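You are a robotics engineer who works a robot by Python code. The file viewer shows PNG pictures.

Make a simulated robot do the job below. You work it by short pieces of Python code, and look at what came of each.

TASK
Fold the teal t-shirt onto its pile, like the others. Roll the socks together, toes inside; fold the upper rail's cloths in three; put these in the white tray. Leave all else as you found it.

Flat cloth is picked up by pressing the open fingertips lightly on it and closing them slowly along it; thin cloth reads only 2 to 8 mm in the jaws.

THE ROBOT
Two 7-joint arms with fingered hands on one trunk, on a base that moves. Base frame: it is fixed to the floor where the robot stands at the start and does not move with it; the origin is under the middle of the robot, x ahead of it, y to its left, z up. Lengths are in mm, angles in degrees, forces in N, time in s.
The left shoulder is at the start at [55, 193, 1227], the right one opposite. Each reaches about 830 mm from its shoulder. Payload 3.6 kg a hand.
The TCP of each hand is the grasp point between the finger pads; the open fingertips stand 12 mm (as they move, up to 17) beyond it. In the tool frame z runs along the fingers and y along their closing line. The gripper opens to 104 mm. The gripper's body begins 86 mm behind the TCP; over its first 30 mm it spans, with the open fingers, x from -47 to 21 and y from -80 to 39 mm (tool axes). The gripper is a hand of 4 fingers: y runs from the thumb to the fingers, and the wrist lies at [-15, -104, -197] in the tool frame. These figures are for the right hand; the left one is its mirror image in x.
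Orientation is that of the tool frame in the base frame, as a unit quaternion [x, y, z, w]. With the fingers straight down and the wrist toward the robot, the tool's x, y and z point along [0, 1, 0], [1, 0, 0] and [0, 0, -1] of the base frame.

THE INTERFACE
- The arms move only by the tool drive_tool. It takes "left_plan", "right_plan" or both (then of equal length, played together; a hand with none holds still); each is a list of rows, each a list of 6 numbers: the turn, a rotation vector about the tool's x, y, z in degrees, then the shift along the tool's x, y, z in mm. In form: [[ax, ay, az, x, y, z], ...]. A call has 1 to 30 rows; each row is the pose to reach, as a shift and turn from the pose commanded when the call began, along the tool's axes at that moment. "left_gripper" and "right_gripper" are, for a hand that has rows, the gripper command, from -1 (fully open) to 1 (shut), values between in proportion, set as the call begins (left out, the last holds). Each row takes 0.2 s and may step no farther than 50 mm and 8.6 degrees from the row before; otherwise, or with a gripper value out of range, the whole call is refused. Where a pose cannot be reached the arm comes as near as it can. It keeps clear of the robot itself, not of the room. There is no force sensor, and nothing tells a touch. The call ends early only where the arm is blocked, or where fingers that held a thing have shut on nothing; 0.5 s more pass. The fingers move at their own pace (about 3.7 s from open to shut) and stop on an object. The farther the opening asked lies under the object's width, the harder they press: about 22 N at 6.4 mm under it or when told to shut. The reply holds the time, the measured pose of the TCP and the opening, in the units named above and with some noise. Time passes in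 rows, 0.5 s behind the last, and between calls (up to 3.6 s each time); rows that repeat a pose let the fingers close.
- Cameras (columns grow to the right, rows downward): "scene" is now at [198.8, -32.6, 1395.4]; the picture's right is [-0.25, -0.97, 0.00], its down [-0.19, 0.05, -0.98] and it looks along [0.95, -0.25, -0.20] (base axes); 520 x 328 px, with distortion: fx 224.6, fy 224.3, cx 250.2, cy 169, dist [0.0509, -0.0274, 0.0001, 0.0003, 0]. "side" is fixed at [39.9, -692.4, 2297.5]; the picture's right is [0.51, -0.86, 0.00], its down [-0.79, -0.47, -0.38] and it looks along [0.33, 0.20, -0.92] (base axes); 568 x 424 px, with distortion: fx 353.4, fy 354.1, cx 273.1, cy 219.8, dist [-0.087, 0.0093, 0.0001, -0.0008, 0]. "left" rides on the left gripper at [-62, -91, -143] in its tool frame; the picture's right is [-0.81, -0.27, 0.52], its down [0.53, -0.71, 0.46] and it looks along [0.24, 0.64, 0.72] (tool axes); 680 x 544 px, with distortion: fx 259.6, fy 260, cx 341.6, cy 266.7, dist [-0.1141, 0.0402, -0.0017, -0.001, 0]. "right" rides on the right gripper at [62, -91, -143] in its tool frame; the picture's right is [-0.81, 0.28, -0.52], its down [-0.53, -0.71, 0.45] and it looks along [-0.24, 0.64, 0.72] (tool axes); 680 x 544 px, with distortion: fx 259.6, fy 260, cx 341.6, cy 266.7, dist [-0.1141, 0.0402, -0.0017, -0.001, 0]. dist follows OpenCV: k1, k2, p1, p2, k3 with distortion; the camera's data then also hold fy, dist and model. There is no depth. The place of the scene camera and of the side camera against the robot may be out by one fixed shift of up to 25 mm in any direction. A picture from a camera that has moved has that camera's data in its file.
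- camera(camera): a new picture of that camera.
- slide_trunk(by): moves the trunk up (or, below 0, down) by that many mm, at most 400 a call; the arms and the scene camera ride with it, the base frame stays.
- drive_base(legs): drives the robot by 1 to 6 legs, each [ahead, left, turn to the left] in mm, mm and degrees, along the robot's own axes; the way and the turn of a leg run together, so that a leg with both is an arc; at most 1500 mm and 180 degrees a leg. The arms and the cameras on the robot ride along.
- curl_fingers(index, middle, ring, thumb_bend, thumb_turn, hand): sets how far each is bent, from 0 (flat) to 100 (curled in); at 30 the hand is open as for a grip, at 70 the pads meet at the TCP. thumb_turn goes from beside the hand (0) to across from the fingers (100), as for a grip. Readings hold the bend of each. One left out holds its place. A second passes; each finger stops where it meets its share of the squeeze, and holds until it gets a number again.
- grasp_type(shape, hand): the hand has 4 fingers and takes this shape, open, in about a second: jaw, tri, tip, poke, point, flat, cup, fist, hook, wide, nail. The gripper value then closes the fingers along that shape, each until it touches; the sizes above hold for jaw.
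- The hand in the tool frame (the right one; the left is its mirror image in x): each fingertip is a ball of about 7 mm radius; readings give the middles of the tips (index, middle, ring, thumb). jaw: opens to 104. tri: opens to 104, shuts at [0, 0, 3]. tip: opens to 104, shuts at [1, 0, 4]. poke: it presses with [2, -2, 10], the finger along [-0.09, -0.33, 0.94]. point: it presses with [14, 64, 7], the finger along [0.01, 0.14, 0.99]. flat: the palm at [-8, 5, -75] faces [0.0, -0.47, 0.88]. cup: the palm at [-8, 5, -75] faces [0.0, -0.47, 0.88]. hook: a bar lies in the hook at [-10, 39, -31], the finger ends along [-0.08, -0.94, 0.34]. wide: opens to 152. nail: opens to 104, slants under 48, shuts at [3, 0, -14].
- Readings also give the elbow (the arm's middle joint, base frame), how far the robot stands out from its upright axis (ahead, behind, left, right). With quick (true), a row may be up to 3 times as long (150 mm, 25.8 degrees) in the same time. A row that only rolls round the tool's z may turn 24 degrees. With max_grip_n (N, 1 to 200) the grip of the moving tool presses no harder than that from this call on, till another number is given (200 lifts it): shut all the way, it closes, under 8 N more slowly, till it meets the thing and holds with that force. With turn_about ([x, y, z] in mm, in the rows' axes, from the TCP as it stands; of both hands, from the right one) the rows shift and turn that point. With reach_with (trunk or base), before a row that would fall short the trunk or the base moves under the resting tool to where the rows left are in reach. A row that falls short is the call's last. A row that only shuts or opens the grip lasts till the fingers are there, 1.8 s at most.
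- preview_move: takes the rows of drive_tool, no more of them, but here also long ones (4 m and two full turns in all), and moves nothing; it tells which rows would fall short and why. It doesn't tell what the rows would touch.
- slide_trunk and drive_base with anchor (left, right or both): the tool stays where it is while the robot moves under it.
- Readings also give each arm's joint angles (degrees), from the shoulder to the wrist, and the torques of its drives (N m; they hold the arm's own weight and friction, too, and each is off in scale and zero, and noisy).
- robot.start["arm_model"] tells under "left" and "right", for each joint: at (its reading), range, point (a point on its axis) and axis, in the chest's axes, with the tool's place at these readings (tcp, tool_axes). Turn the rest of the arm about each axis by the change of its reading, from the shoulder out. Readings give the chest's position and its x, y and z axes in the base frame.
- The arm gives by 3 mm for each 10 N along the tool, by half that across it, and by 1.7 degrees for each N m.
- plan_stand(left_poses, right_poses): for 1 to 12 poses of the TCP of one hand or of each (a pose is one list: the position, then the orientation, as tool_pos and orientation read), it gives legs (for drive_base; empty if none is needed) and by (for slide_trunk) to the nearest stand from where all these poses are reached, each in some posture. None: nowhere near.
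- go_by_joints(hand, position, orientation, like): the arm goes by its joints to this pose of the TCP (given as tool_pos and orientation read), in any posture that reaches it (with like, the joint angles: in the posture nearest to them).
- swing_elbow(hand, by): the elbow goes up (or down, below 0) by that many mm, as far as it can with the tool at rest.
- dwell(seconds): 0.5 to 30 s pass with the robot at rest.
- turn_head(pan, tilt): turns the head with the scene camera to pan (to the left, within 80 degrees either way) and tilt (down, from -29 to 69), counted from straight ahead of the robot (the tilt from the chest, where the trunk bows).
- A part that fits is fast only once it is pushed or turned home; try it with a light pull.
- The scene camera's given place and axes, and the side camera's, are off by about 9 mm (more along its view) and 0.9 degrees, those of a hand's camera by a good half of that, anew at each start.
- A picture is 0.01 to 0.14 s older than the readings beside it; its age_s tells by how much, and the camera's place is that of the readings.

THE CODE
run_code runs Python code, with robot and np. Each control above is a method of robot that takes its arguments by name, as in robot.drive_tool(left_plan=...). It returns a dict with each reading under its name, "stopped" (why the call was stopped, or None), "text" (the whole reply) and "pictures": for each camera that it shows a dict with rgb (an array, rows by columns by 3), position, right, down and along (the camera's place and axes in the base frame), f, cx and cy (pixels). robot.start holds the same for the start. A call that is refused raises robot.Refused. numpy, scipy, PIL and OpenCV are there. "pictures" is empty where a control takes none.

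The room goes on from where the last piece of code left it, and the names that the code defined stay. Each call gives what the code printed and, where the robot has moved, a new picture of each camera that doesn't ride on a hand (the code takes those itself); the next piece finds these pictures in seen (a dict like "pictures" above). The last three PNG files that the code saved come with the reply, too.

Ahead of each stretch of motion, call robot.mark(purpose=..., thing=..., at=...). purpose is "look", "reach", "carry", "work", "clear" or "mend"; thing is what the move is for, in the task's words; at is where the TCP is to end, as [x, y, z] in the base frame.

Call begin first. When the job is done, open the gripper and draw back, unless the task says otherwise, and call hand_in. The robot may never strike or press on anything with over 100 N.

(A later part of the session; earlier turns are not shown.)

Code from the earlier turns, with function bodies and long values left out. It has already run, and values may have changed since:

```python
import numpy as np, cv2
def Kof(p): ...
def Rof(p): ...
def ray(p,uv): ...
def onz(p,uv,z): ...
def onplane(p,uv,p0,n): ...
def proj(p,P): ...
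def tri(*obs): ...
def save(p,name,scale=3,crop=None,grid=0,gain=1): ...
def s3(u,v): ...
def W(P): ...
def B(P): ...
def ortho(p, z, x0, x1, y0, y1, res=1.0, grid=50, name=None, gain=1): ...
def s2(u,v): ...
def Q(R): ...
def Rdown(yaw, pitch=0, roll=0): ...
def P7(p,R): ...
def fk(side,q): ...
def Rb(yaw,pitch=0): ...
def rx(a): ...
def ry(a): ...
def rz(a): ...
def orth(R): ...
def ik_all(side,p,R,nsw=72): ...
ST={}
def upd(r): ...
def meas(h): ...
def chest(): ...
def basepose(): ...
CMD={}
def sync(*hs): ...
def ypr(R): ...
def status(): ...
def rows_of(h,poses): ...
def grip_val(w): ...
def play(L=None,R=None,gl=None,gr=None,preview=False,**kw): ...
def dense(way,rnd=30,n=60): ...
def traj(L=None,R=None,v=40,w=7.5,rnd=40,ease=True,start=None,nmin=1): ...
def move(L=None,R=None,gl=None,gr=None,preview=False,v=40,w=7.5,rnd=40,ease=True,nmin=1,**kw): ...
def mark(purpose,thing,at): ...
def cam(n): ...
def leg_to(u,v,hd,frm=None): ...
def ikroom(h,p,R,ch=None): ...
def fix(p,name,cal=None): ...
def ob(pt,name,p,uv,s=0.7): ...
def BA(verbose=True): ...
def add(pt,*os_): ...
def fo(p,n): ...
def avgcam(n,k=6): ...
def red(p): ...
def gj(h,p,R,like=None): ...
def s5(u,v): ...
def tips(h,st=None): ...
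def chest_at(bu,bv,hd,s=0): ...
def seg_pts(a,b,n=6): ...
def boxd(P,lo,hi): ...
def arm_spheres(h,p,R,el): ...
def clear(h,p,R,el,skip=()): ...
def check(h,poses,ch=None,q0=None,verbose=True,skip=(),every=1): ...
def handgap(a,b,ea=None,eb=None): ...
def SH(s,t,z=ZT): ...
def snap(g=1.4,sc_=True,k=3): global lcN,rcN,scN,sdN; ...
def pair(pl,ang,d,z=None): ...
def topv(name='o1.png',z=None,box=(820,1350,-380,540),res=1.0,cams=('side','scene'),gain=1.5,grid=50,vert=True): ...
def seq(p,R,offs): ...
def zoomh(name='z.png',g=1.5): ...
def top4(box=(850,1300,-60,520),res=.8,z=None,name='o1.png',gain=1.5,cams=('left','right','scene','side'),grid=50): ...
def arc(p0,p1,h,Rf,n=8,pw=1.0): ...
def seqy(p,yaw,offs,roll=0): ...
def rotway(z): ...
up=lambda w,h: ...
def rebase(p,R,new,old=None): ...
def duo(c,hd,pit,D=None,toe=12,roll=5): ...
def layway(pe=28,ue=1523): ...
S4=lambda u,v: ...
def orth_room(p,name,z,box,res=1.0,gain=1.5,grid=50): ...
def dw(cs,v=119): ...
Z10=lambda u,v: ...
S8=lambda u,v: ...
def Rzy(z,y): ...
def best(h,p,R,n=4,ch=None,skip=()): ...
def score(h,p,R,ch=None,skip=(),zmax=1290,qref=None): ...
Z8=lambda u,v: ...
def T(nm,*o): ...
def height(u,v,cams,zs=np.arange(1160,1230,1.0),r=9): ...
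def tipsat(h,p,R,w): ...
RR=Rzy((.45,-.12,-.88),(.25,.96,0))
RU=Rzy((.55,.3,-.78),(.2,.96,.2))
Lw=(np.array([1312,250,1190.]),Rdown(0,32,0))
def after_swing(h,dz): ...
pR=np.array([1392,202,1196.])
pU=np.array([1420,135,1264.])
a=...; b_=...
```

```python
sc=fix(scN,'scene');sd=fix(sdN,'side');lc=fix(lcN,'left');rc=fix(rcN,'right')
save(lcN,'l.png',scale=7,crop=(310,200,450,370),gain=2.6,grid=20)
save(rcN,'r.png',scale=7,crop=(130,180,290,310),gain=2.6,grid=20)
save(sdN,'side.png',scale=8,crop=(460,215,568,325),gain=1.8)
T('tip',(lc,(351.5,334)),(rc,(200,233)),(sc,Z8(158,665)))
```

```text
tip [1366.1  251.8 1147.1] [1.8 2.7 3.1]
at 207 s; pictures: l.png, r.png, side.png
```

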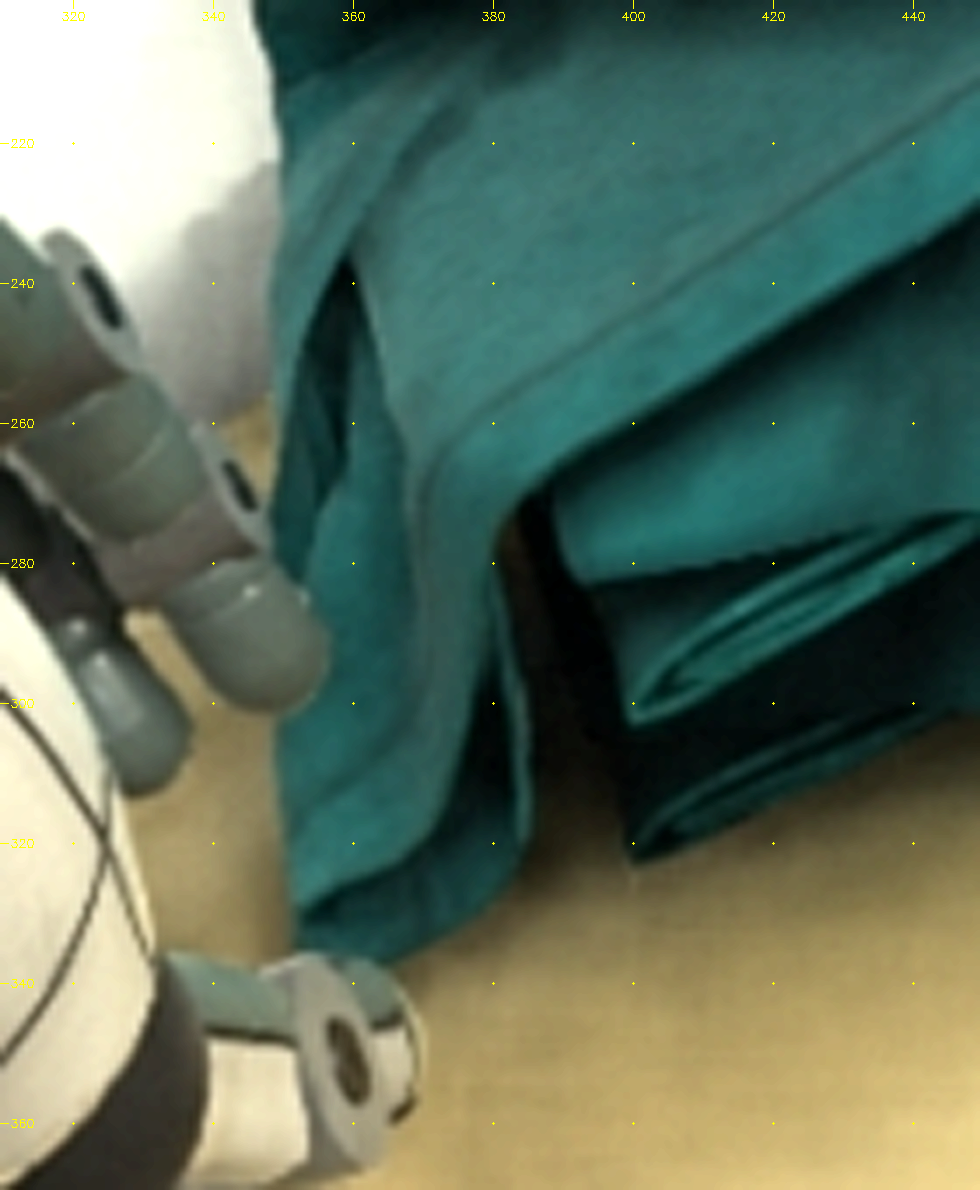

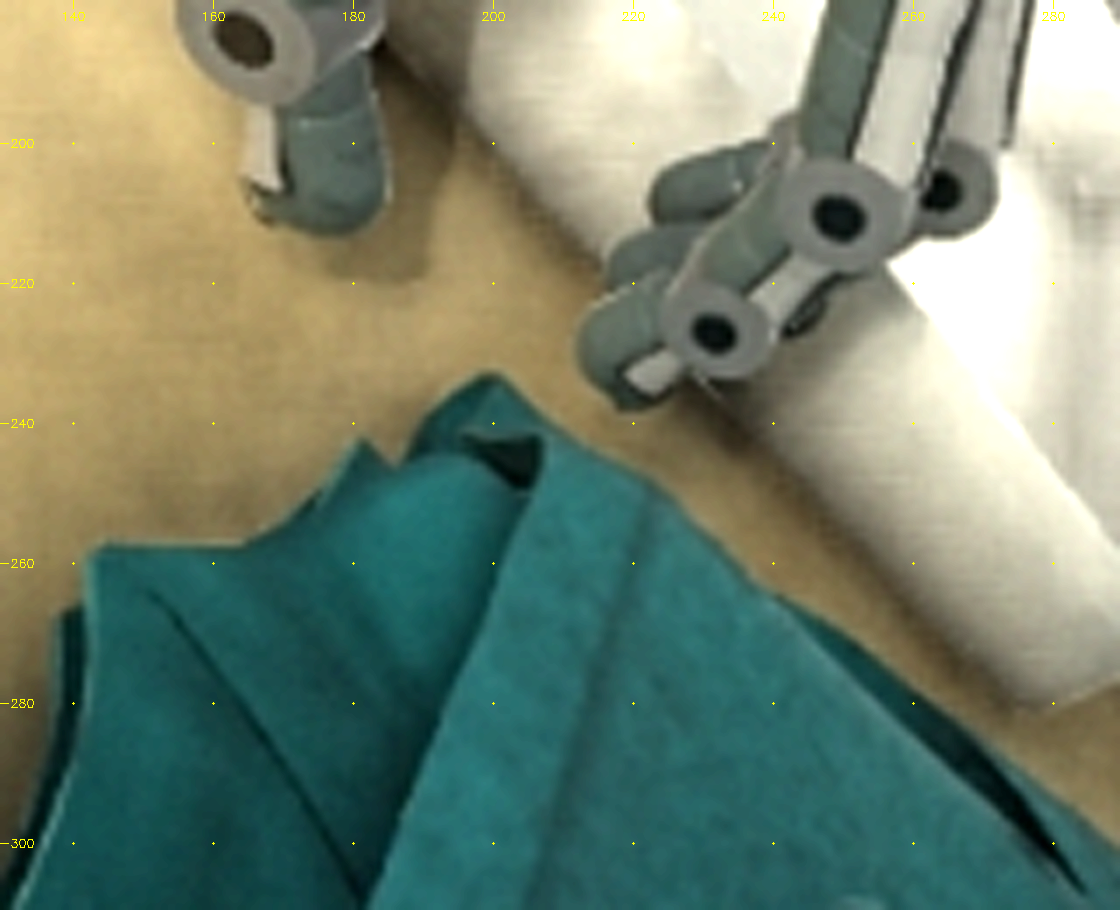

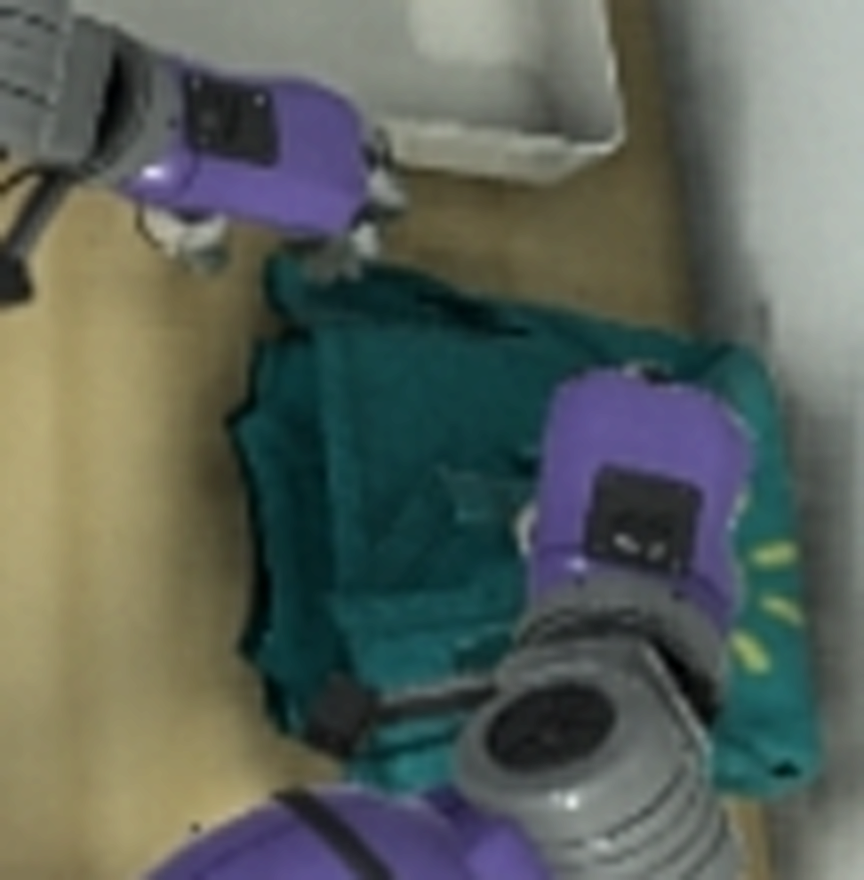

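```python
R30=Rdown(0,30,0)
a,_=traj([(np.array([1358,240,1161.]),R30),(np.array([1370,240,1159.5]),R30)],None,v=10,rnd=5)
play(a)
play([(np.array([1370+3*t,240,1159.5-6*t]),R30) for t in(0,.25,.5,.75,1,1)],gl=1)
a,_=traj([(np.array([1371,240,1185.]),R30),(np.array([1371,228,1212.]),Rdown(2,32,-8))],None,v=14,rnd=15)
play(a)
status();snap()
save(scN,'scene.png',scale=8,crop=(170,100,320,210),gain=1.8)
```

```text
t 213.6 stopped: None base [729.7  70.7  -0.2] chest [ 767.5   71.4 1234.6] pitch 22.5 trunk [-456.0, 80.0] out [720.0, 260.0, 310.0, 320.0]
  left [1372.2  228.1 1211.9] [ 1.7 32.  -7.6] w 0.0 elbow [1050.7  324.7 1069. ] q [76.3, 12.2, -10.3, 106.9, 13.1, -88.3, 18.3] cmd-meas [-1.2 -0.1  0.1]
  right [1420.8  135.2 1263.5] [ 85.7  23.8 -31.6] w 0.0 elbow [1092.4 -166.5 1269. ] q [118.1, 13.0, -64.7, 53.0, 102.4, -50.7, -55.4] cmd-meas [-0.8 -0.2  0.5]
at 214 s; pictures: scene, side, h.png, scene.png
```

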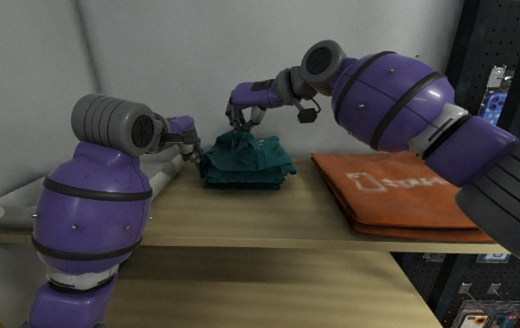

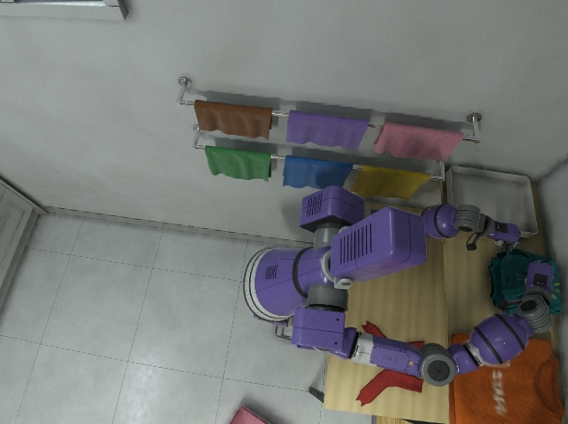

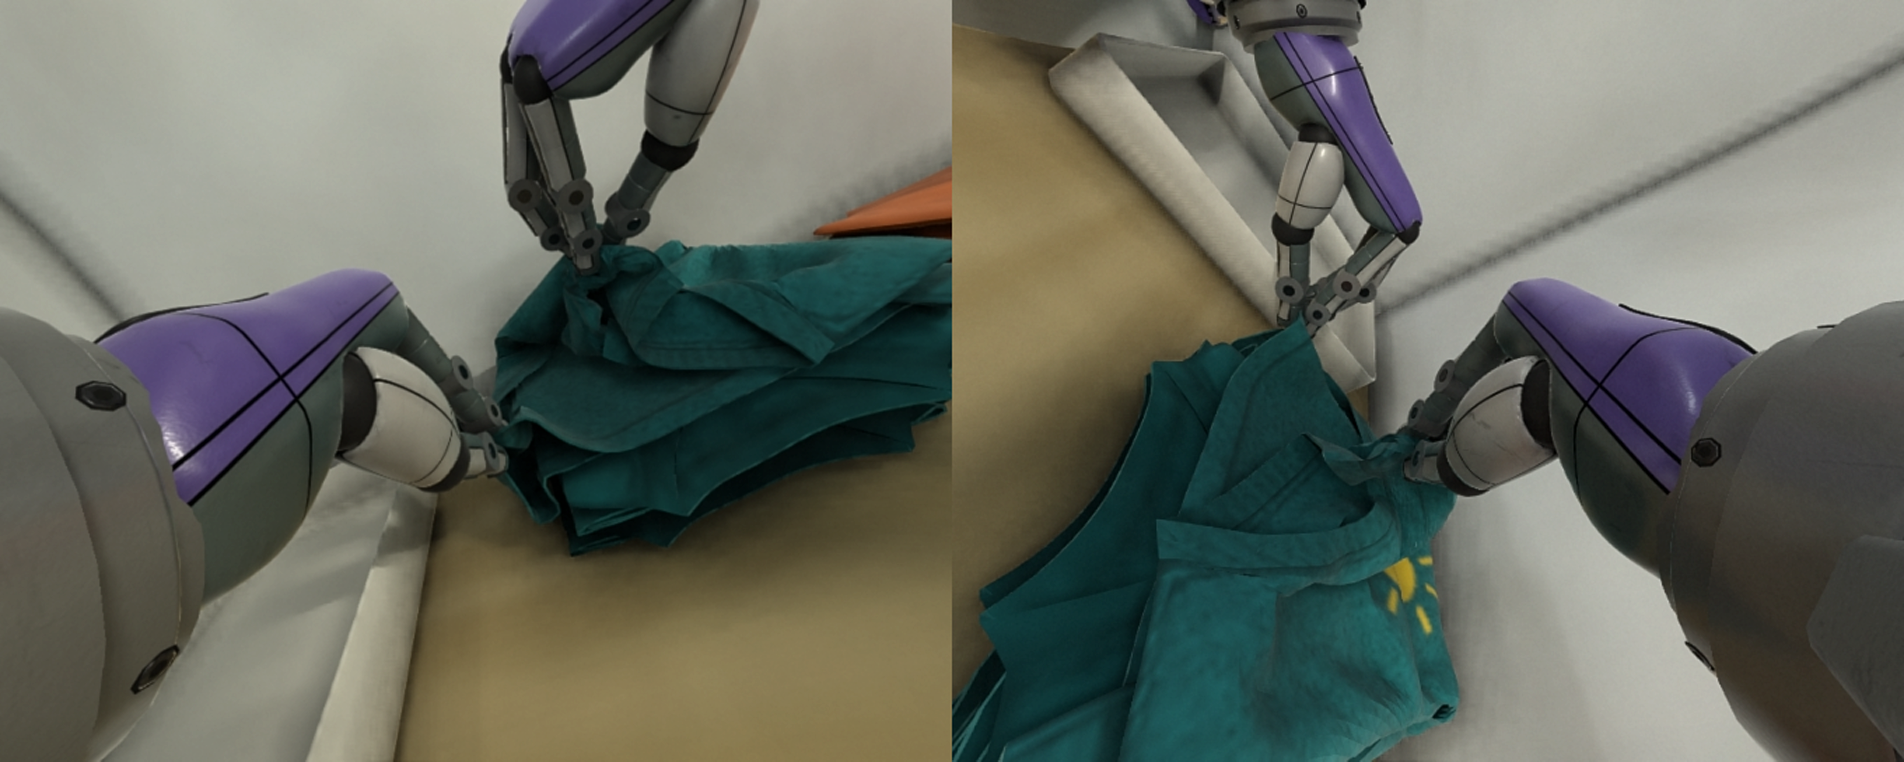

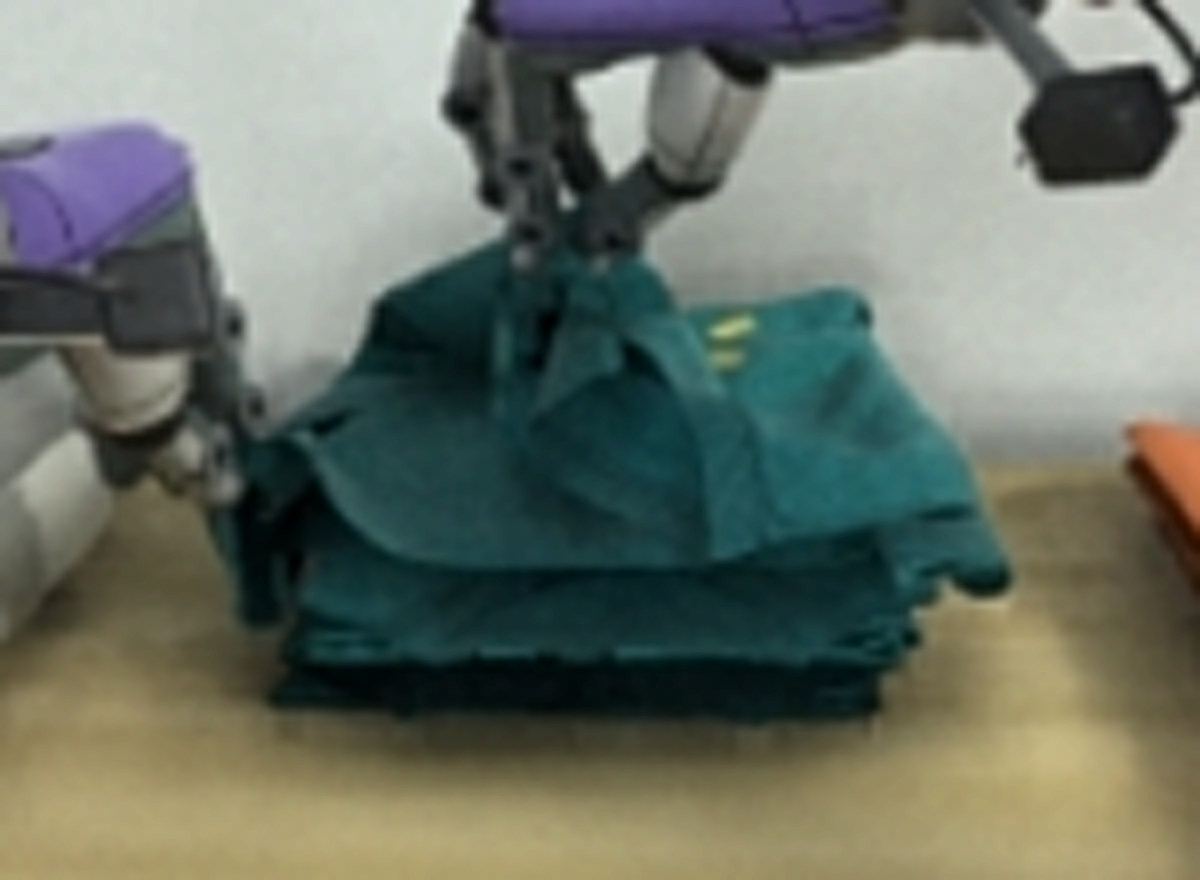

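```python
Re=Rzy((.52,-.45,-.72),(.97,-.15))
a,_=traj([(np.array([1371,203,1227.]),Rdown(3,32,-16)),(np.array([1370,172,1219.]),Rdown(5,33,-25)),(np.array([1370,149,1200.]),Re)],None,v=14,rnd=15)
print(check('left',a,verbose=False)[0],min(handgap(x,CMD['right']) for x in a))
play(a)
status();snap()
save(scN,'scene.png',scale=8,crop=(170,100,320,210),gain=1.8)
save(sdN,'side.png',scale=8,crop=(460,215,568,325),gain=1.8)
```

```text
[np.float64(26.674098995990533), np.float64(16.095233717084824)] 33.29382009985217
t 215.7 stopped: None base [729.6  70.7  -0.2] chest [ 767.    71.8 1234.4] pitch 22.5 trunk [-456.0, 80.0] out [720.0, 260.0, 310.0, 320.0]
  left [1370.5  150.8 1202.6] [  9.4  31.6 -32.1] w 0.0 elbow [1036.5  321.9 1047. ] q [71.6, 12.1, -14.8, 108.0, 20.0, -76.1, 38.1] cmd-meas [-0.5 -1.8 -2.6]
  right [1420.3  135.6 1263.7] [ 85.7  23.8 -31.6] w 0.0 elbow [1092.4 -166.5 1269. ] q [118.1, 13.0, -64.7, 53.0, 102.4, -50.7, -55.4] cmd-meas [-0.3 -0.6  0.3]
at 216 s; pictures: scene, side, h.png, scene.png, side.png
```

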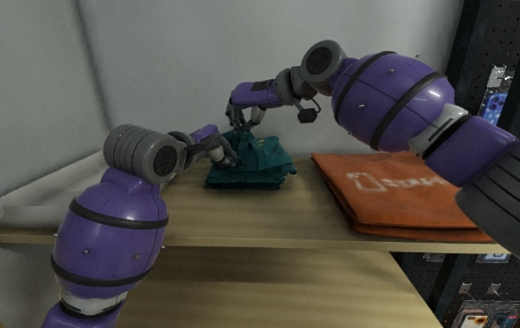

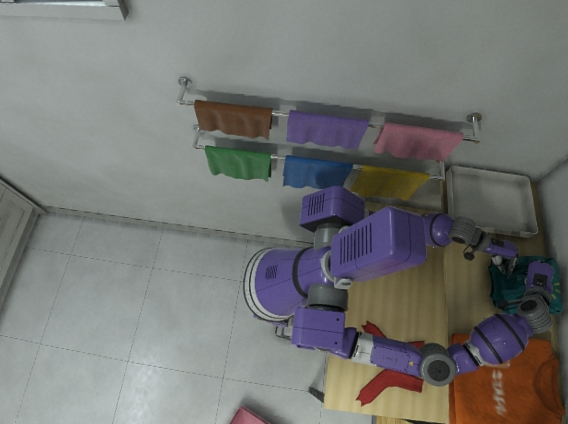

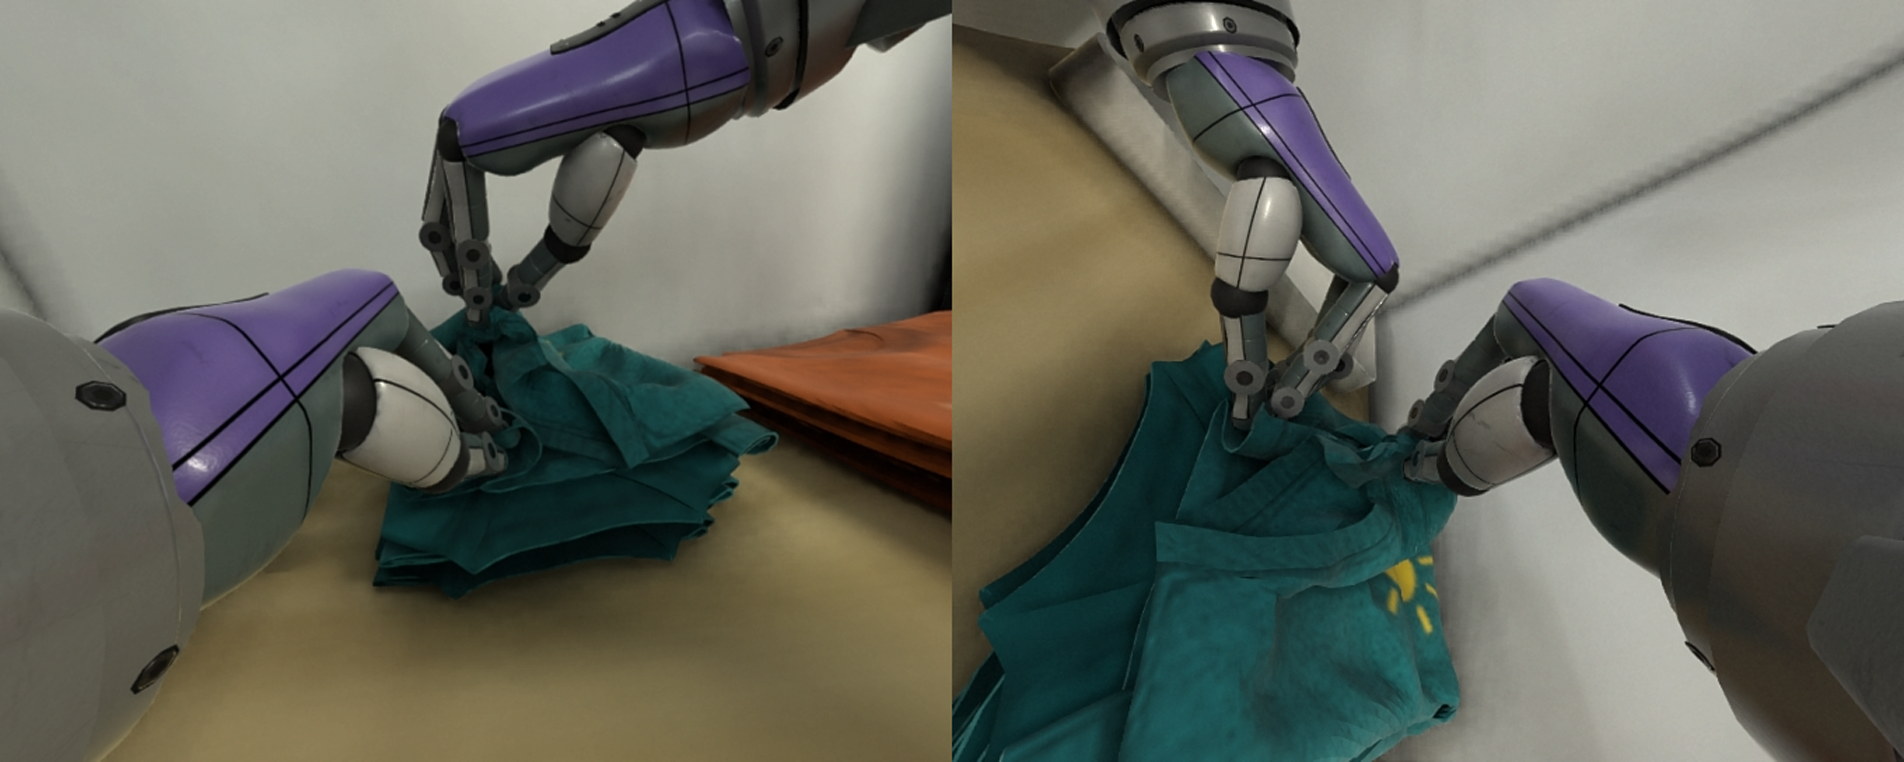

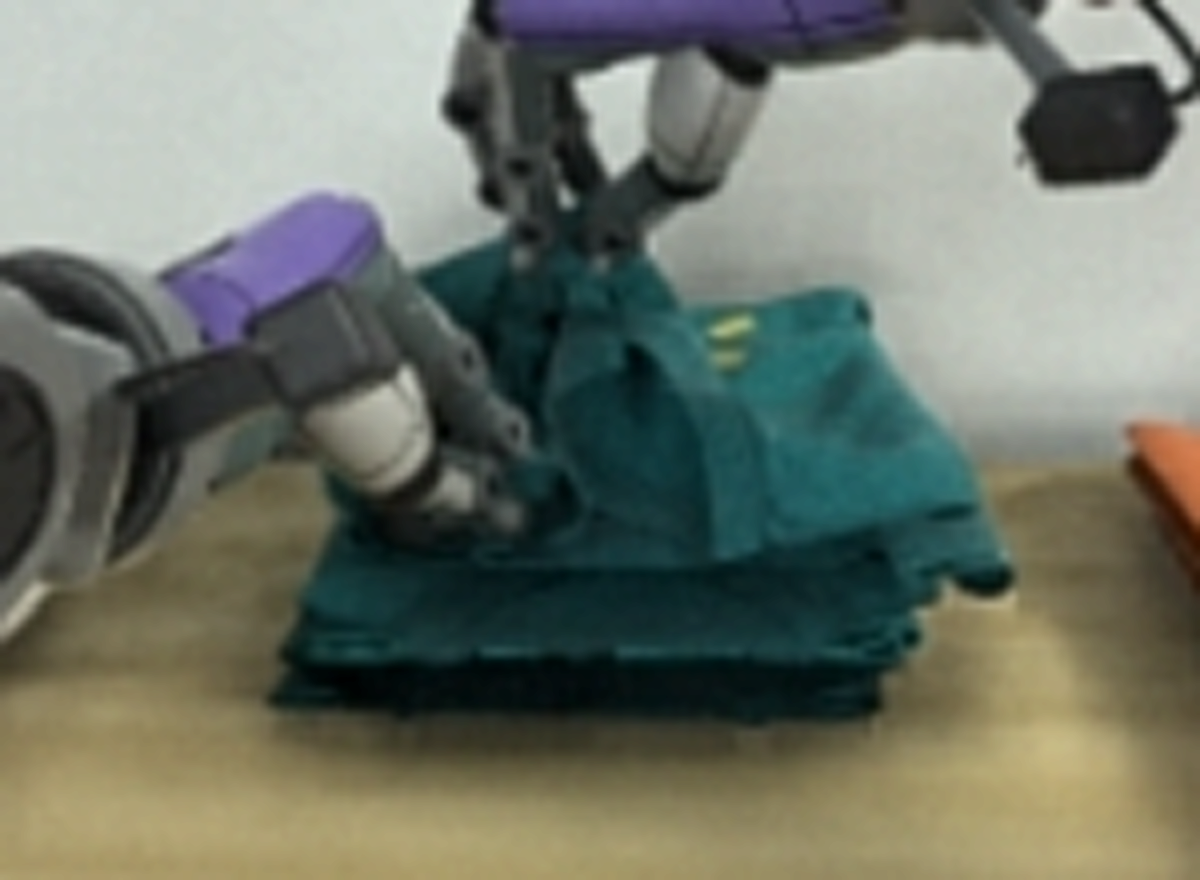

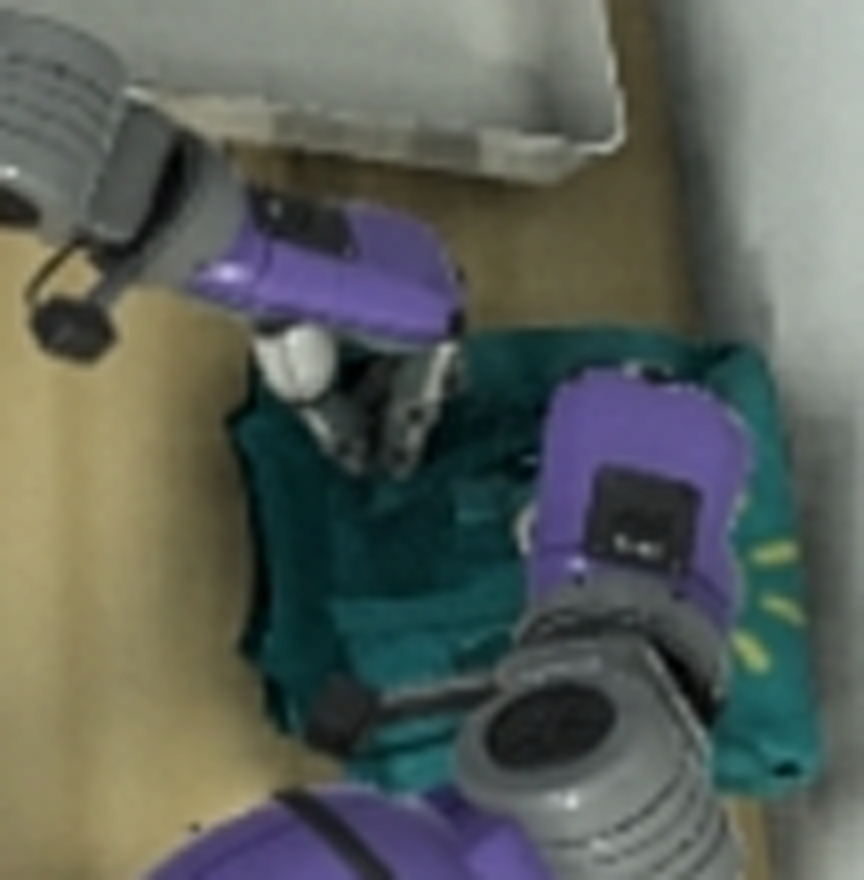

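```python
p,R=CMD['left']
a=[(p+[0,-1,4],R),(p+[0,-2,6],R),(p+[-1,-3,8],R)]
a2,_=traj([(p+[-8,0,36],R),(np.array([1325,205,1255.]),Rdown(3,32,-15)),(np.array([1305,250,1240.]),Rdown(0,33,-5))],None,v=[12,30,30],rnd=15,start={'left':a[-1]})
print(check('left',a+a2,verbose=False)[0],min(handgap(x,CMD['right']) for x in a+a2))
play(a+a2,gl=grip_val(22))
status();snap()
save(scN,'scene.png',scale=8,crop=(170,100,320,210),gain=1.8)
save(sdN,'side.png',scale=8,crop=(460,215,568,325),gain=1.8)
```

```text
[np.float64(15.535984652347324), np.float64(16.498858968721706)] 21.451335848724426
t 218.8 stopped: None base [729.7  70.7  -0.2] chest [ 767.3   71.4 1235.1] pitch 22.4 trunk [-456.0, 80.0] out [720.0, 260.0, 410.0, 320.0]
  left [1305.8  250.  1239.4] [-0.1 33.  -4.9] w 22.2 elbow [1032.5  408.2 1098. ] q [78.9, 29.2, -16.8, 120.9, 26.3, -95.3, 31.5] cmd-meas [-0.8 -0.   0.6]
  right [1420.8  134.9 1263.5] [ 85.7  23.8 -31.6] w 0.0 elbow [1092.4 -166.5 1270. ] q [117.9, 13.0, -64.7, 53.0, 102.4, -50.7, -55.5] cmd-meas [-0.8  0.1  0.5]
at 219 s; pictures: scene, side, h.png, scene.png, side.png
```

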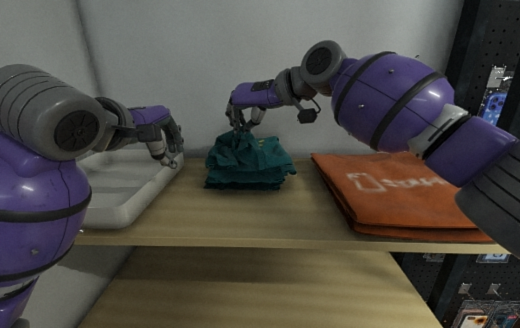

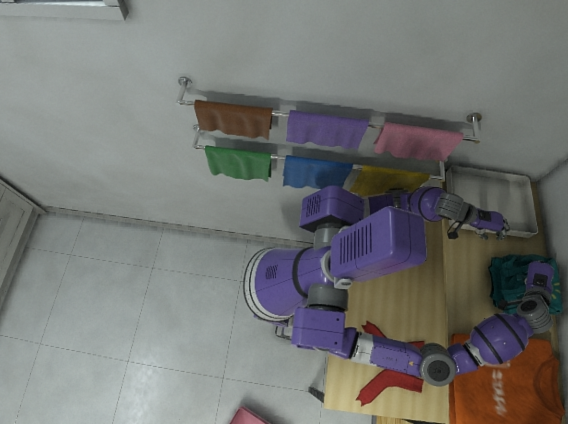

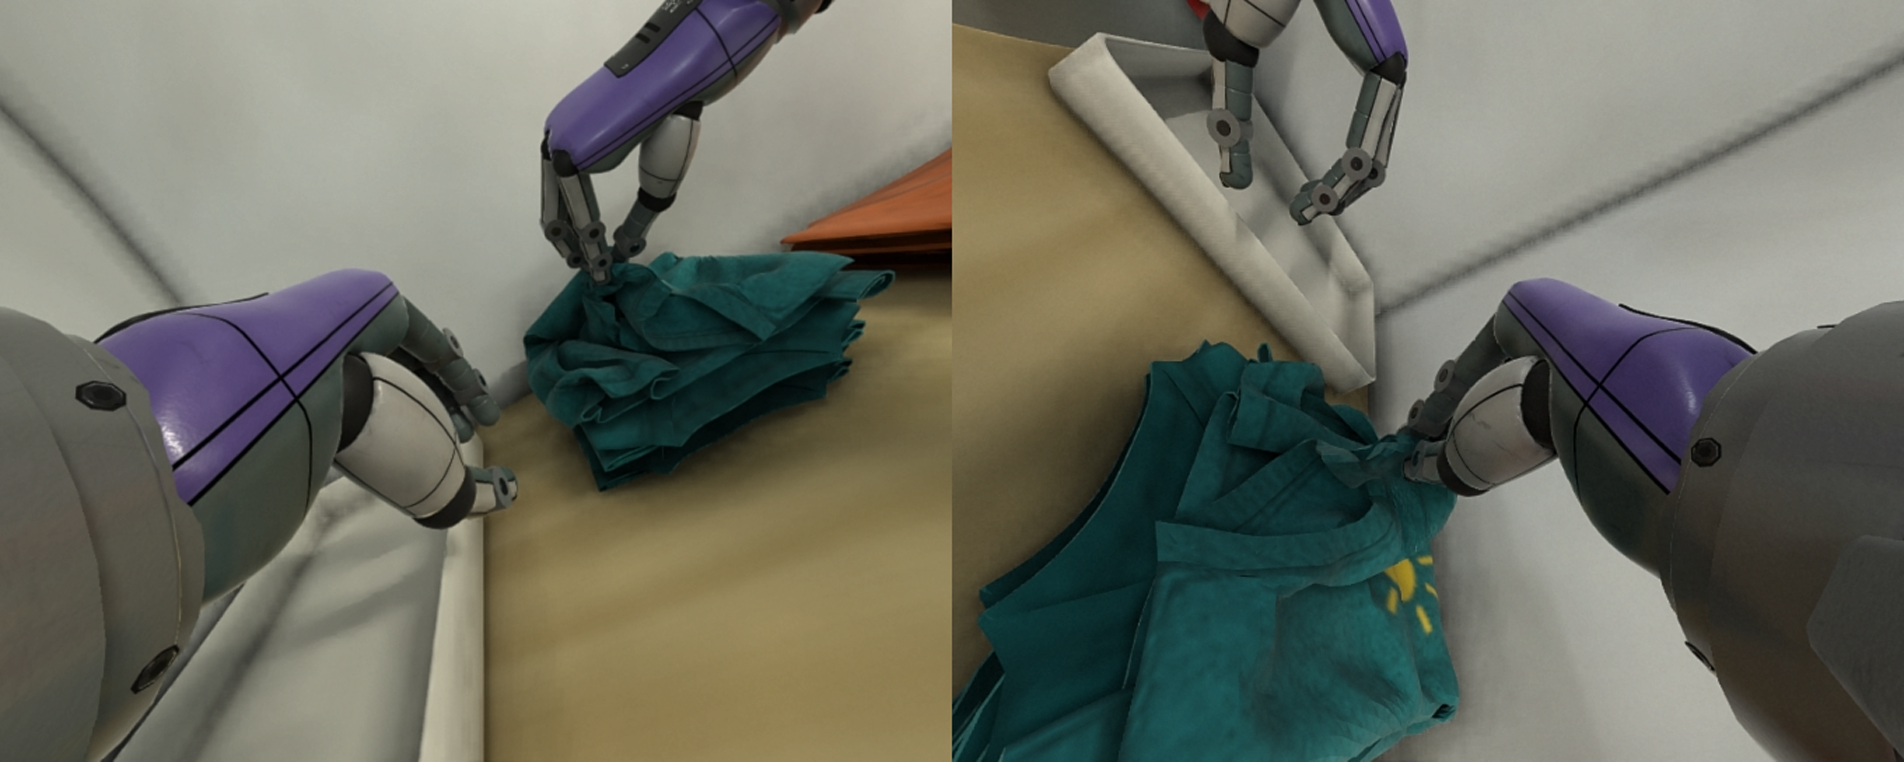

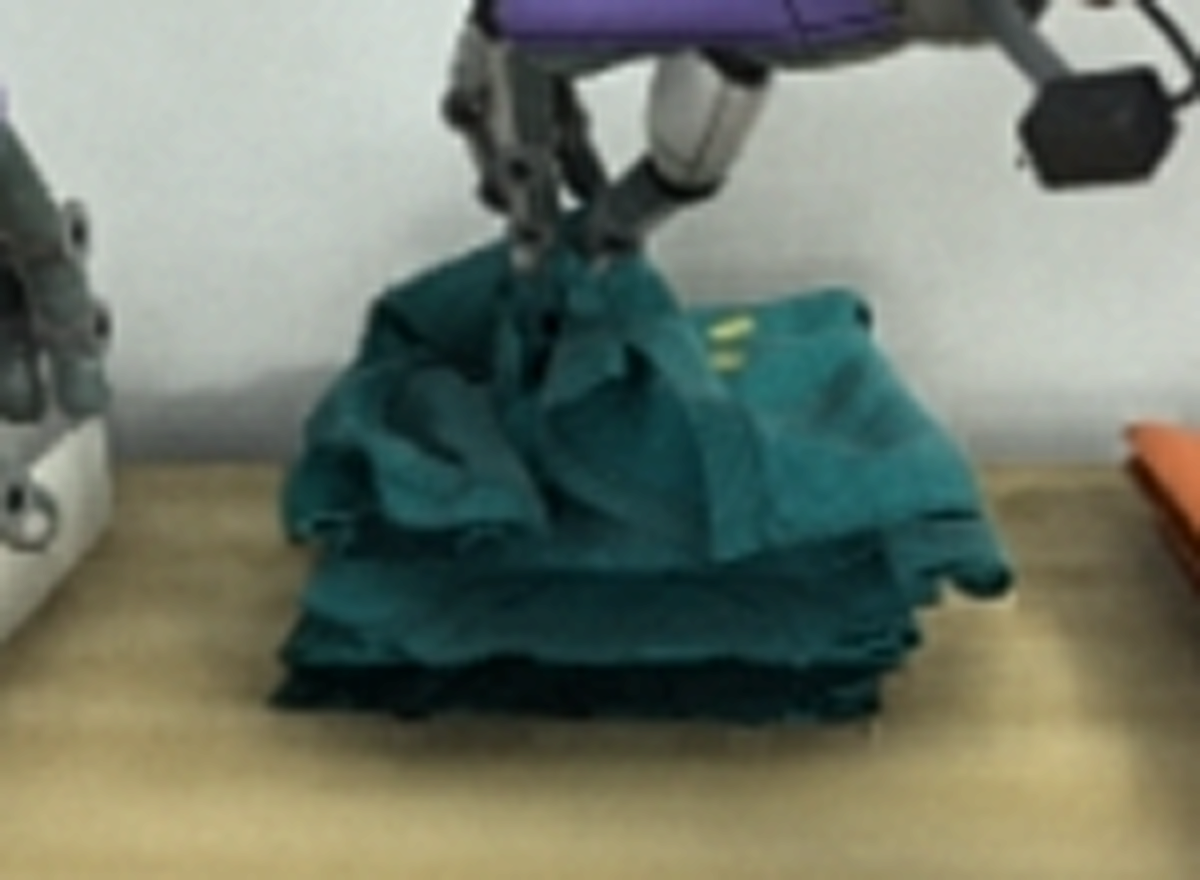

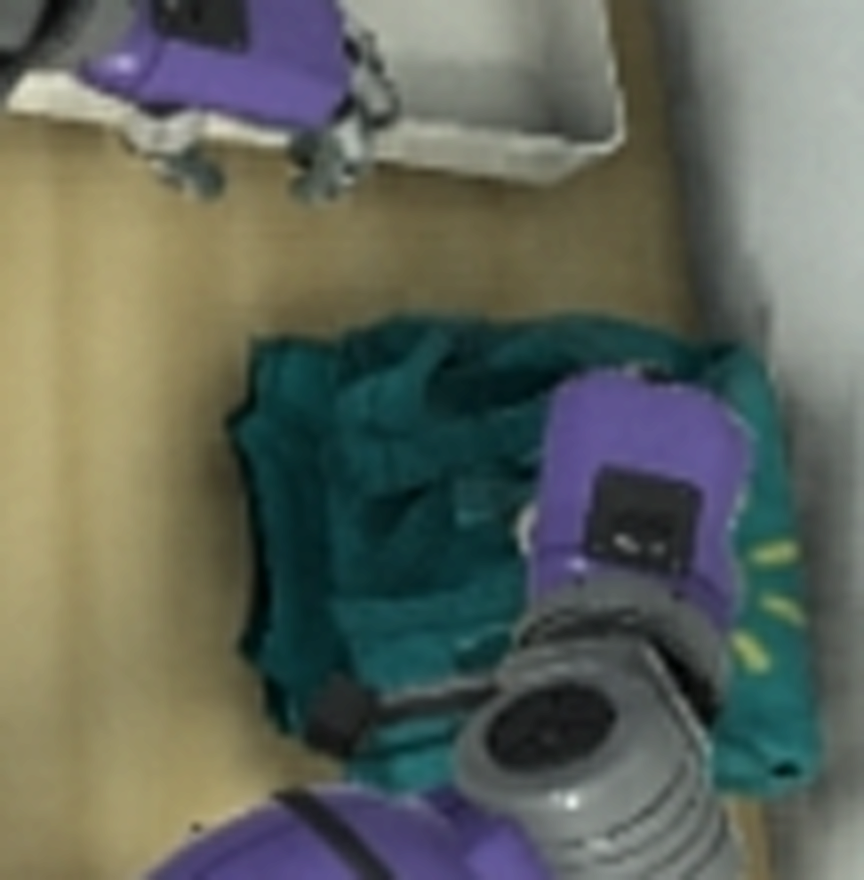

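```python
upd(robot.swing_elbow(hand='left',by=-32));print(W(ST['left_elbow']))
pE=np.array([1388,203,1213.])
_,b_=traj(None,[(np.array([1402,172,1258.]),Rzy((.5,.08,-.85),(.22,.96,.1))),(np.array([1389,200,1238.]),RR),(pE,RR)],v=[18,16,12],rnd=15)
print(check('right',b_,verbose=False)[0],min(handgap(CMD['left'],y) for y in b_))
play(None,b_)
status();snap()
save(scN,'scene.png',scale=8,crop=(170,100,320,210),gain=1.8)
```

```text
[1045.8  344.1 1071. ]
[np.float64(17.13328902158318), np.float64(83.79090420653702)] 18.336883723332548
t 222.6 stopped: None base [729.7  70.7  -0.2] chest [ 767.1   71.5 1235.3] pitch 22.4 trunk [-456.0, 80.0] out [690.0, 260.0, 330.0, 260.0]
  left [1305.9  250.2 1239.9] [-0.  33.  -5.1] w 22.2 elbow [1045.8  344.1 1072. ] q [75.9, 15.7, -6.6, 120.8, 17.1, -100.8, 17.6] cmd-meas [-0.9 -0.2  0.1]
  right [1389.3  202.9 1212.9] [ 75.4  -0.  -27.9] w 0.0 elbow [1081.1  -66.4 1315. ] q [128.1, -4.9, -82.8, 41.9, 92.3, -60.5, -35.9] cmd-meas [-1.3  0.1  0.1]
at 223 s; pictures: scene, side, h.png, scene.png
```

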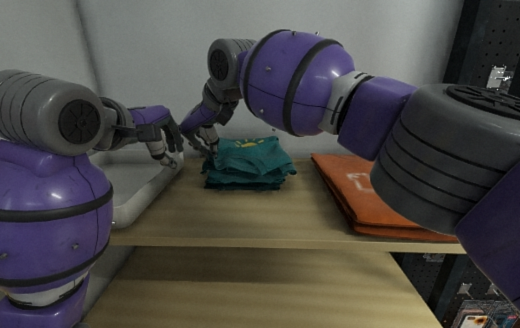

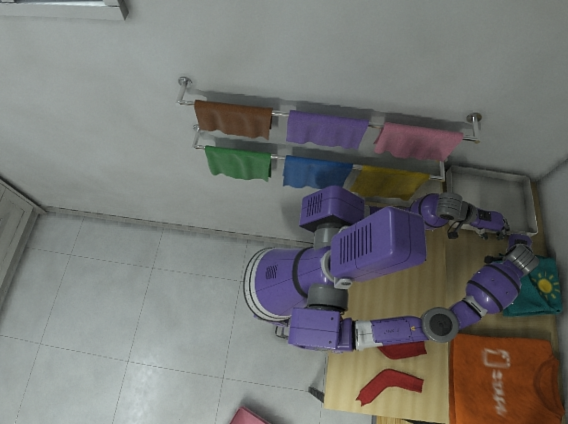

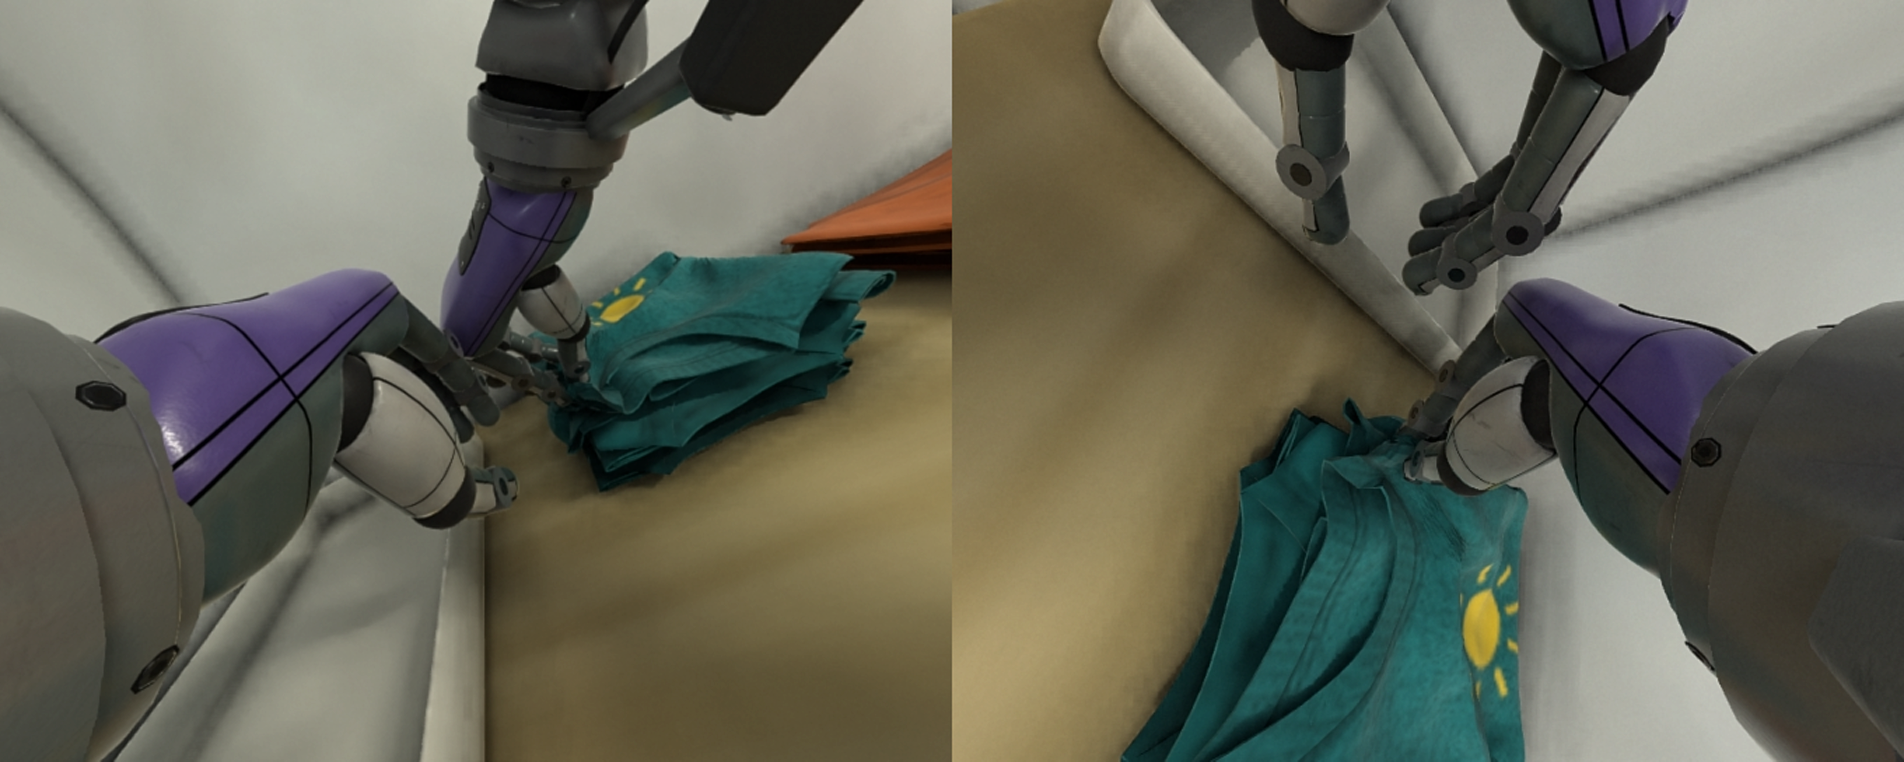

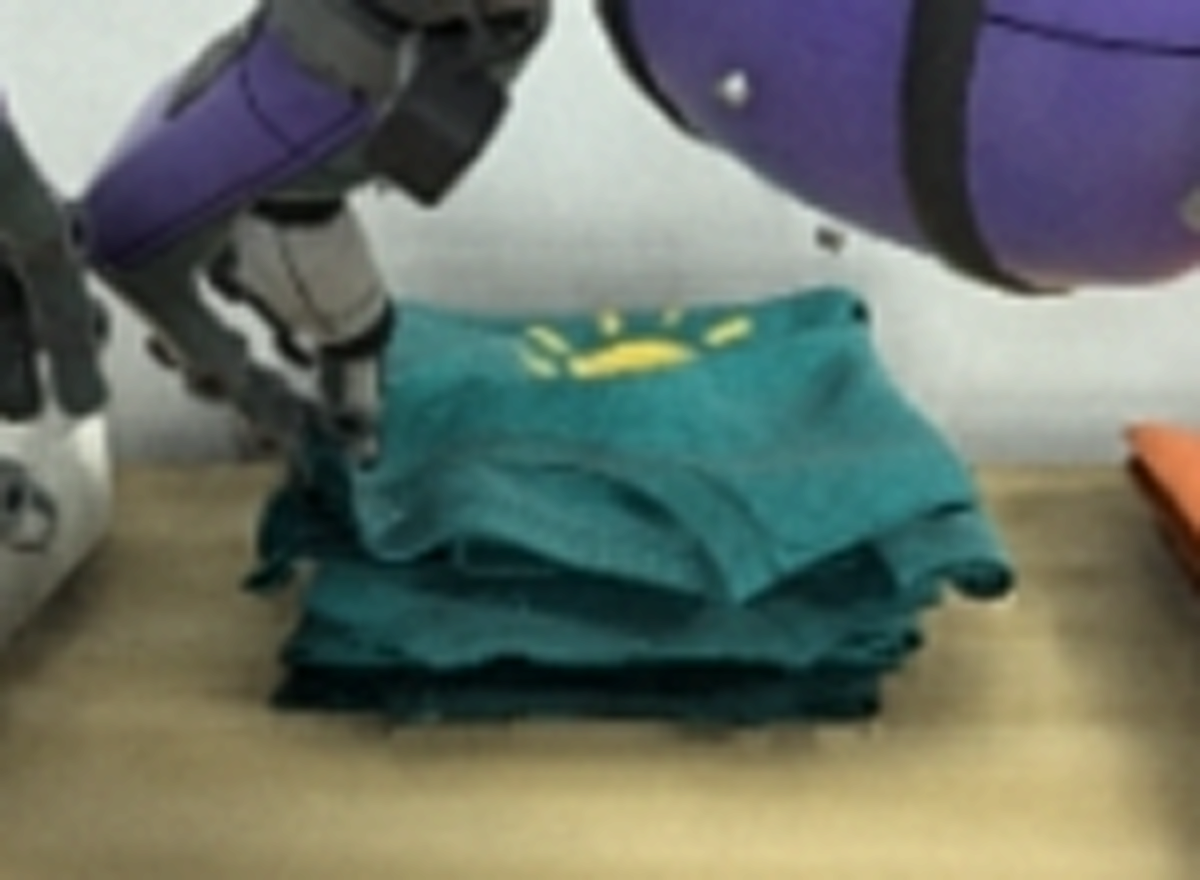

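```python
print(robot.camera(camera='side')['text'][:200])
p,R=CMD['right'];print(p)
p1=np.array([1388,190,1211.])
_,b1=traj(None,[(p1,RR)],v=6)
play(None,b1)
b2=[(p1+[0,0,2],RR),(p1+[0,1,4],RR),(p1+[0,2,7],RR)]
_,b3=traj(None,[(p1+[-4,3,40],RR),(np.array([1365,110,1290.]),Rzy((.45,.05,-.88),(.6,.75,.1))),(np.array([1340,-40,1295.]),Rdown(20,30,0))],v=[12,32,40],rnd=25,start={'right':b2[-1]})
print(check('right',b2+b3,verbose=False)[0],min(handgap(CMD['left'],y) for y in b2+b3))
mark('clear','teal t-shirt',[1340,-40,1295])
play(None,b2+b3,gr=grip_val(24))
status();snap()
save(scN,'scene.png',scale=8,crop=(170,100,320,210),gain=1.8)
save(sdN,'side.png',scale=8,crop=(460,215,568,325),gain=1.8)
```

```text
taken
[1388.  203. 1213.]
[np.float64(18.979022364919757), np.float64(98.96655692720773)] 25.94616118446602
t 227.7 stopped: None base [729.6  70.7  -0.2] chest [ 766.7   71.6 1236.7] pitch 22.2 trunk [-456.0, 80.0] out [650.0, 260.0, 330.0, 470.0]
  left [1306.1  250.3 1239.6] [-0.  33.  -5.1] w 22.2 elbow [1043.9  344.8 1072. ] q [75.5, 15.7, -6.6, 120.8, 17.0, -100.5, 17.6] cmd-meas [-1.1 -0.3  0.4]
  right [1340.5  -39.8 1294.1] [20.  29.9  0. ] w 24.6 elbow [1000.1 -332.7 1315. ] q [133.2, 47.7, -83.7, 101.5, 65.9, -55.1, 44.9] cmd-meas [-0.5 -0.2  0.9]
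at 228 s; pictures: scene, side, h.png, scene.png, side.png
```

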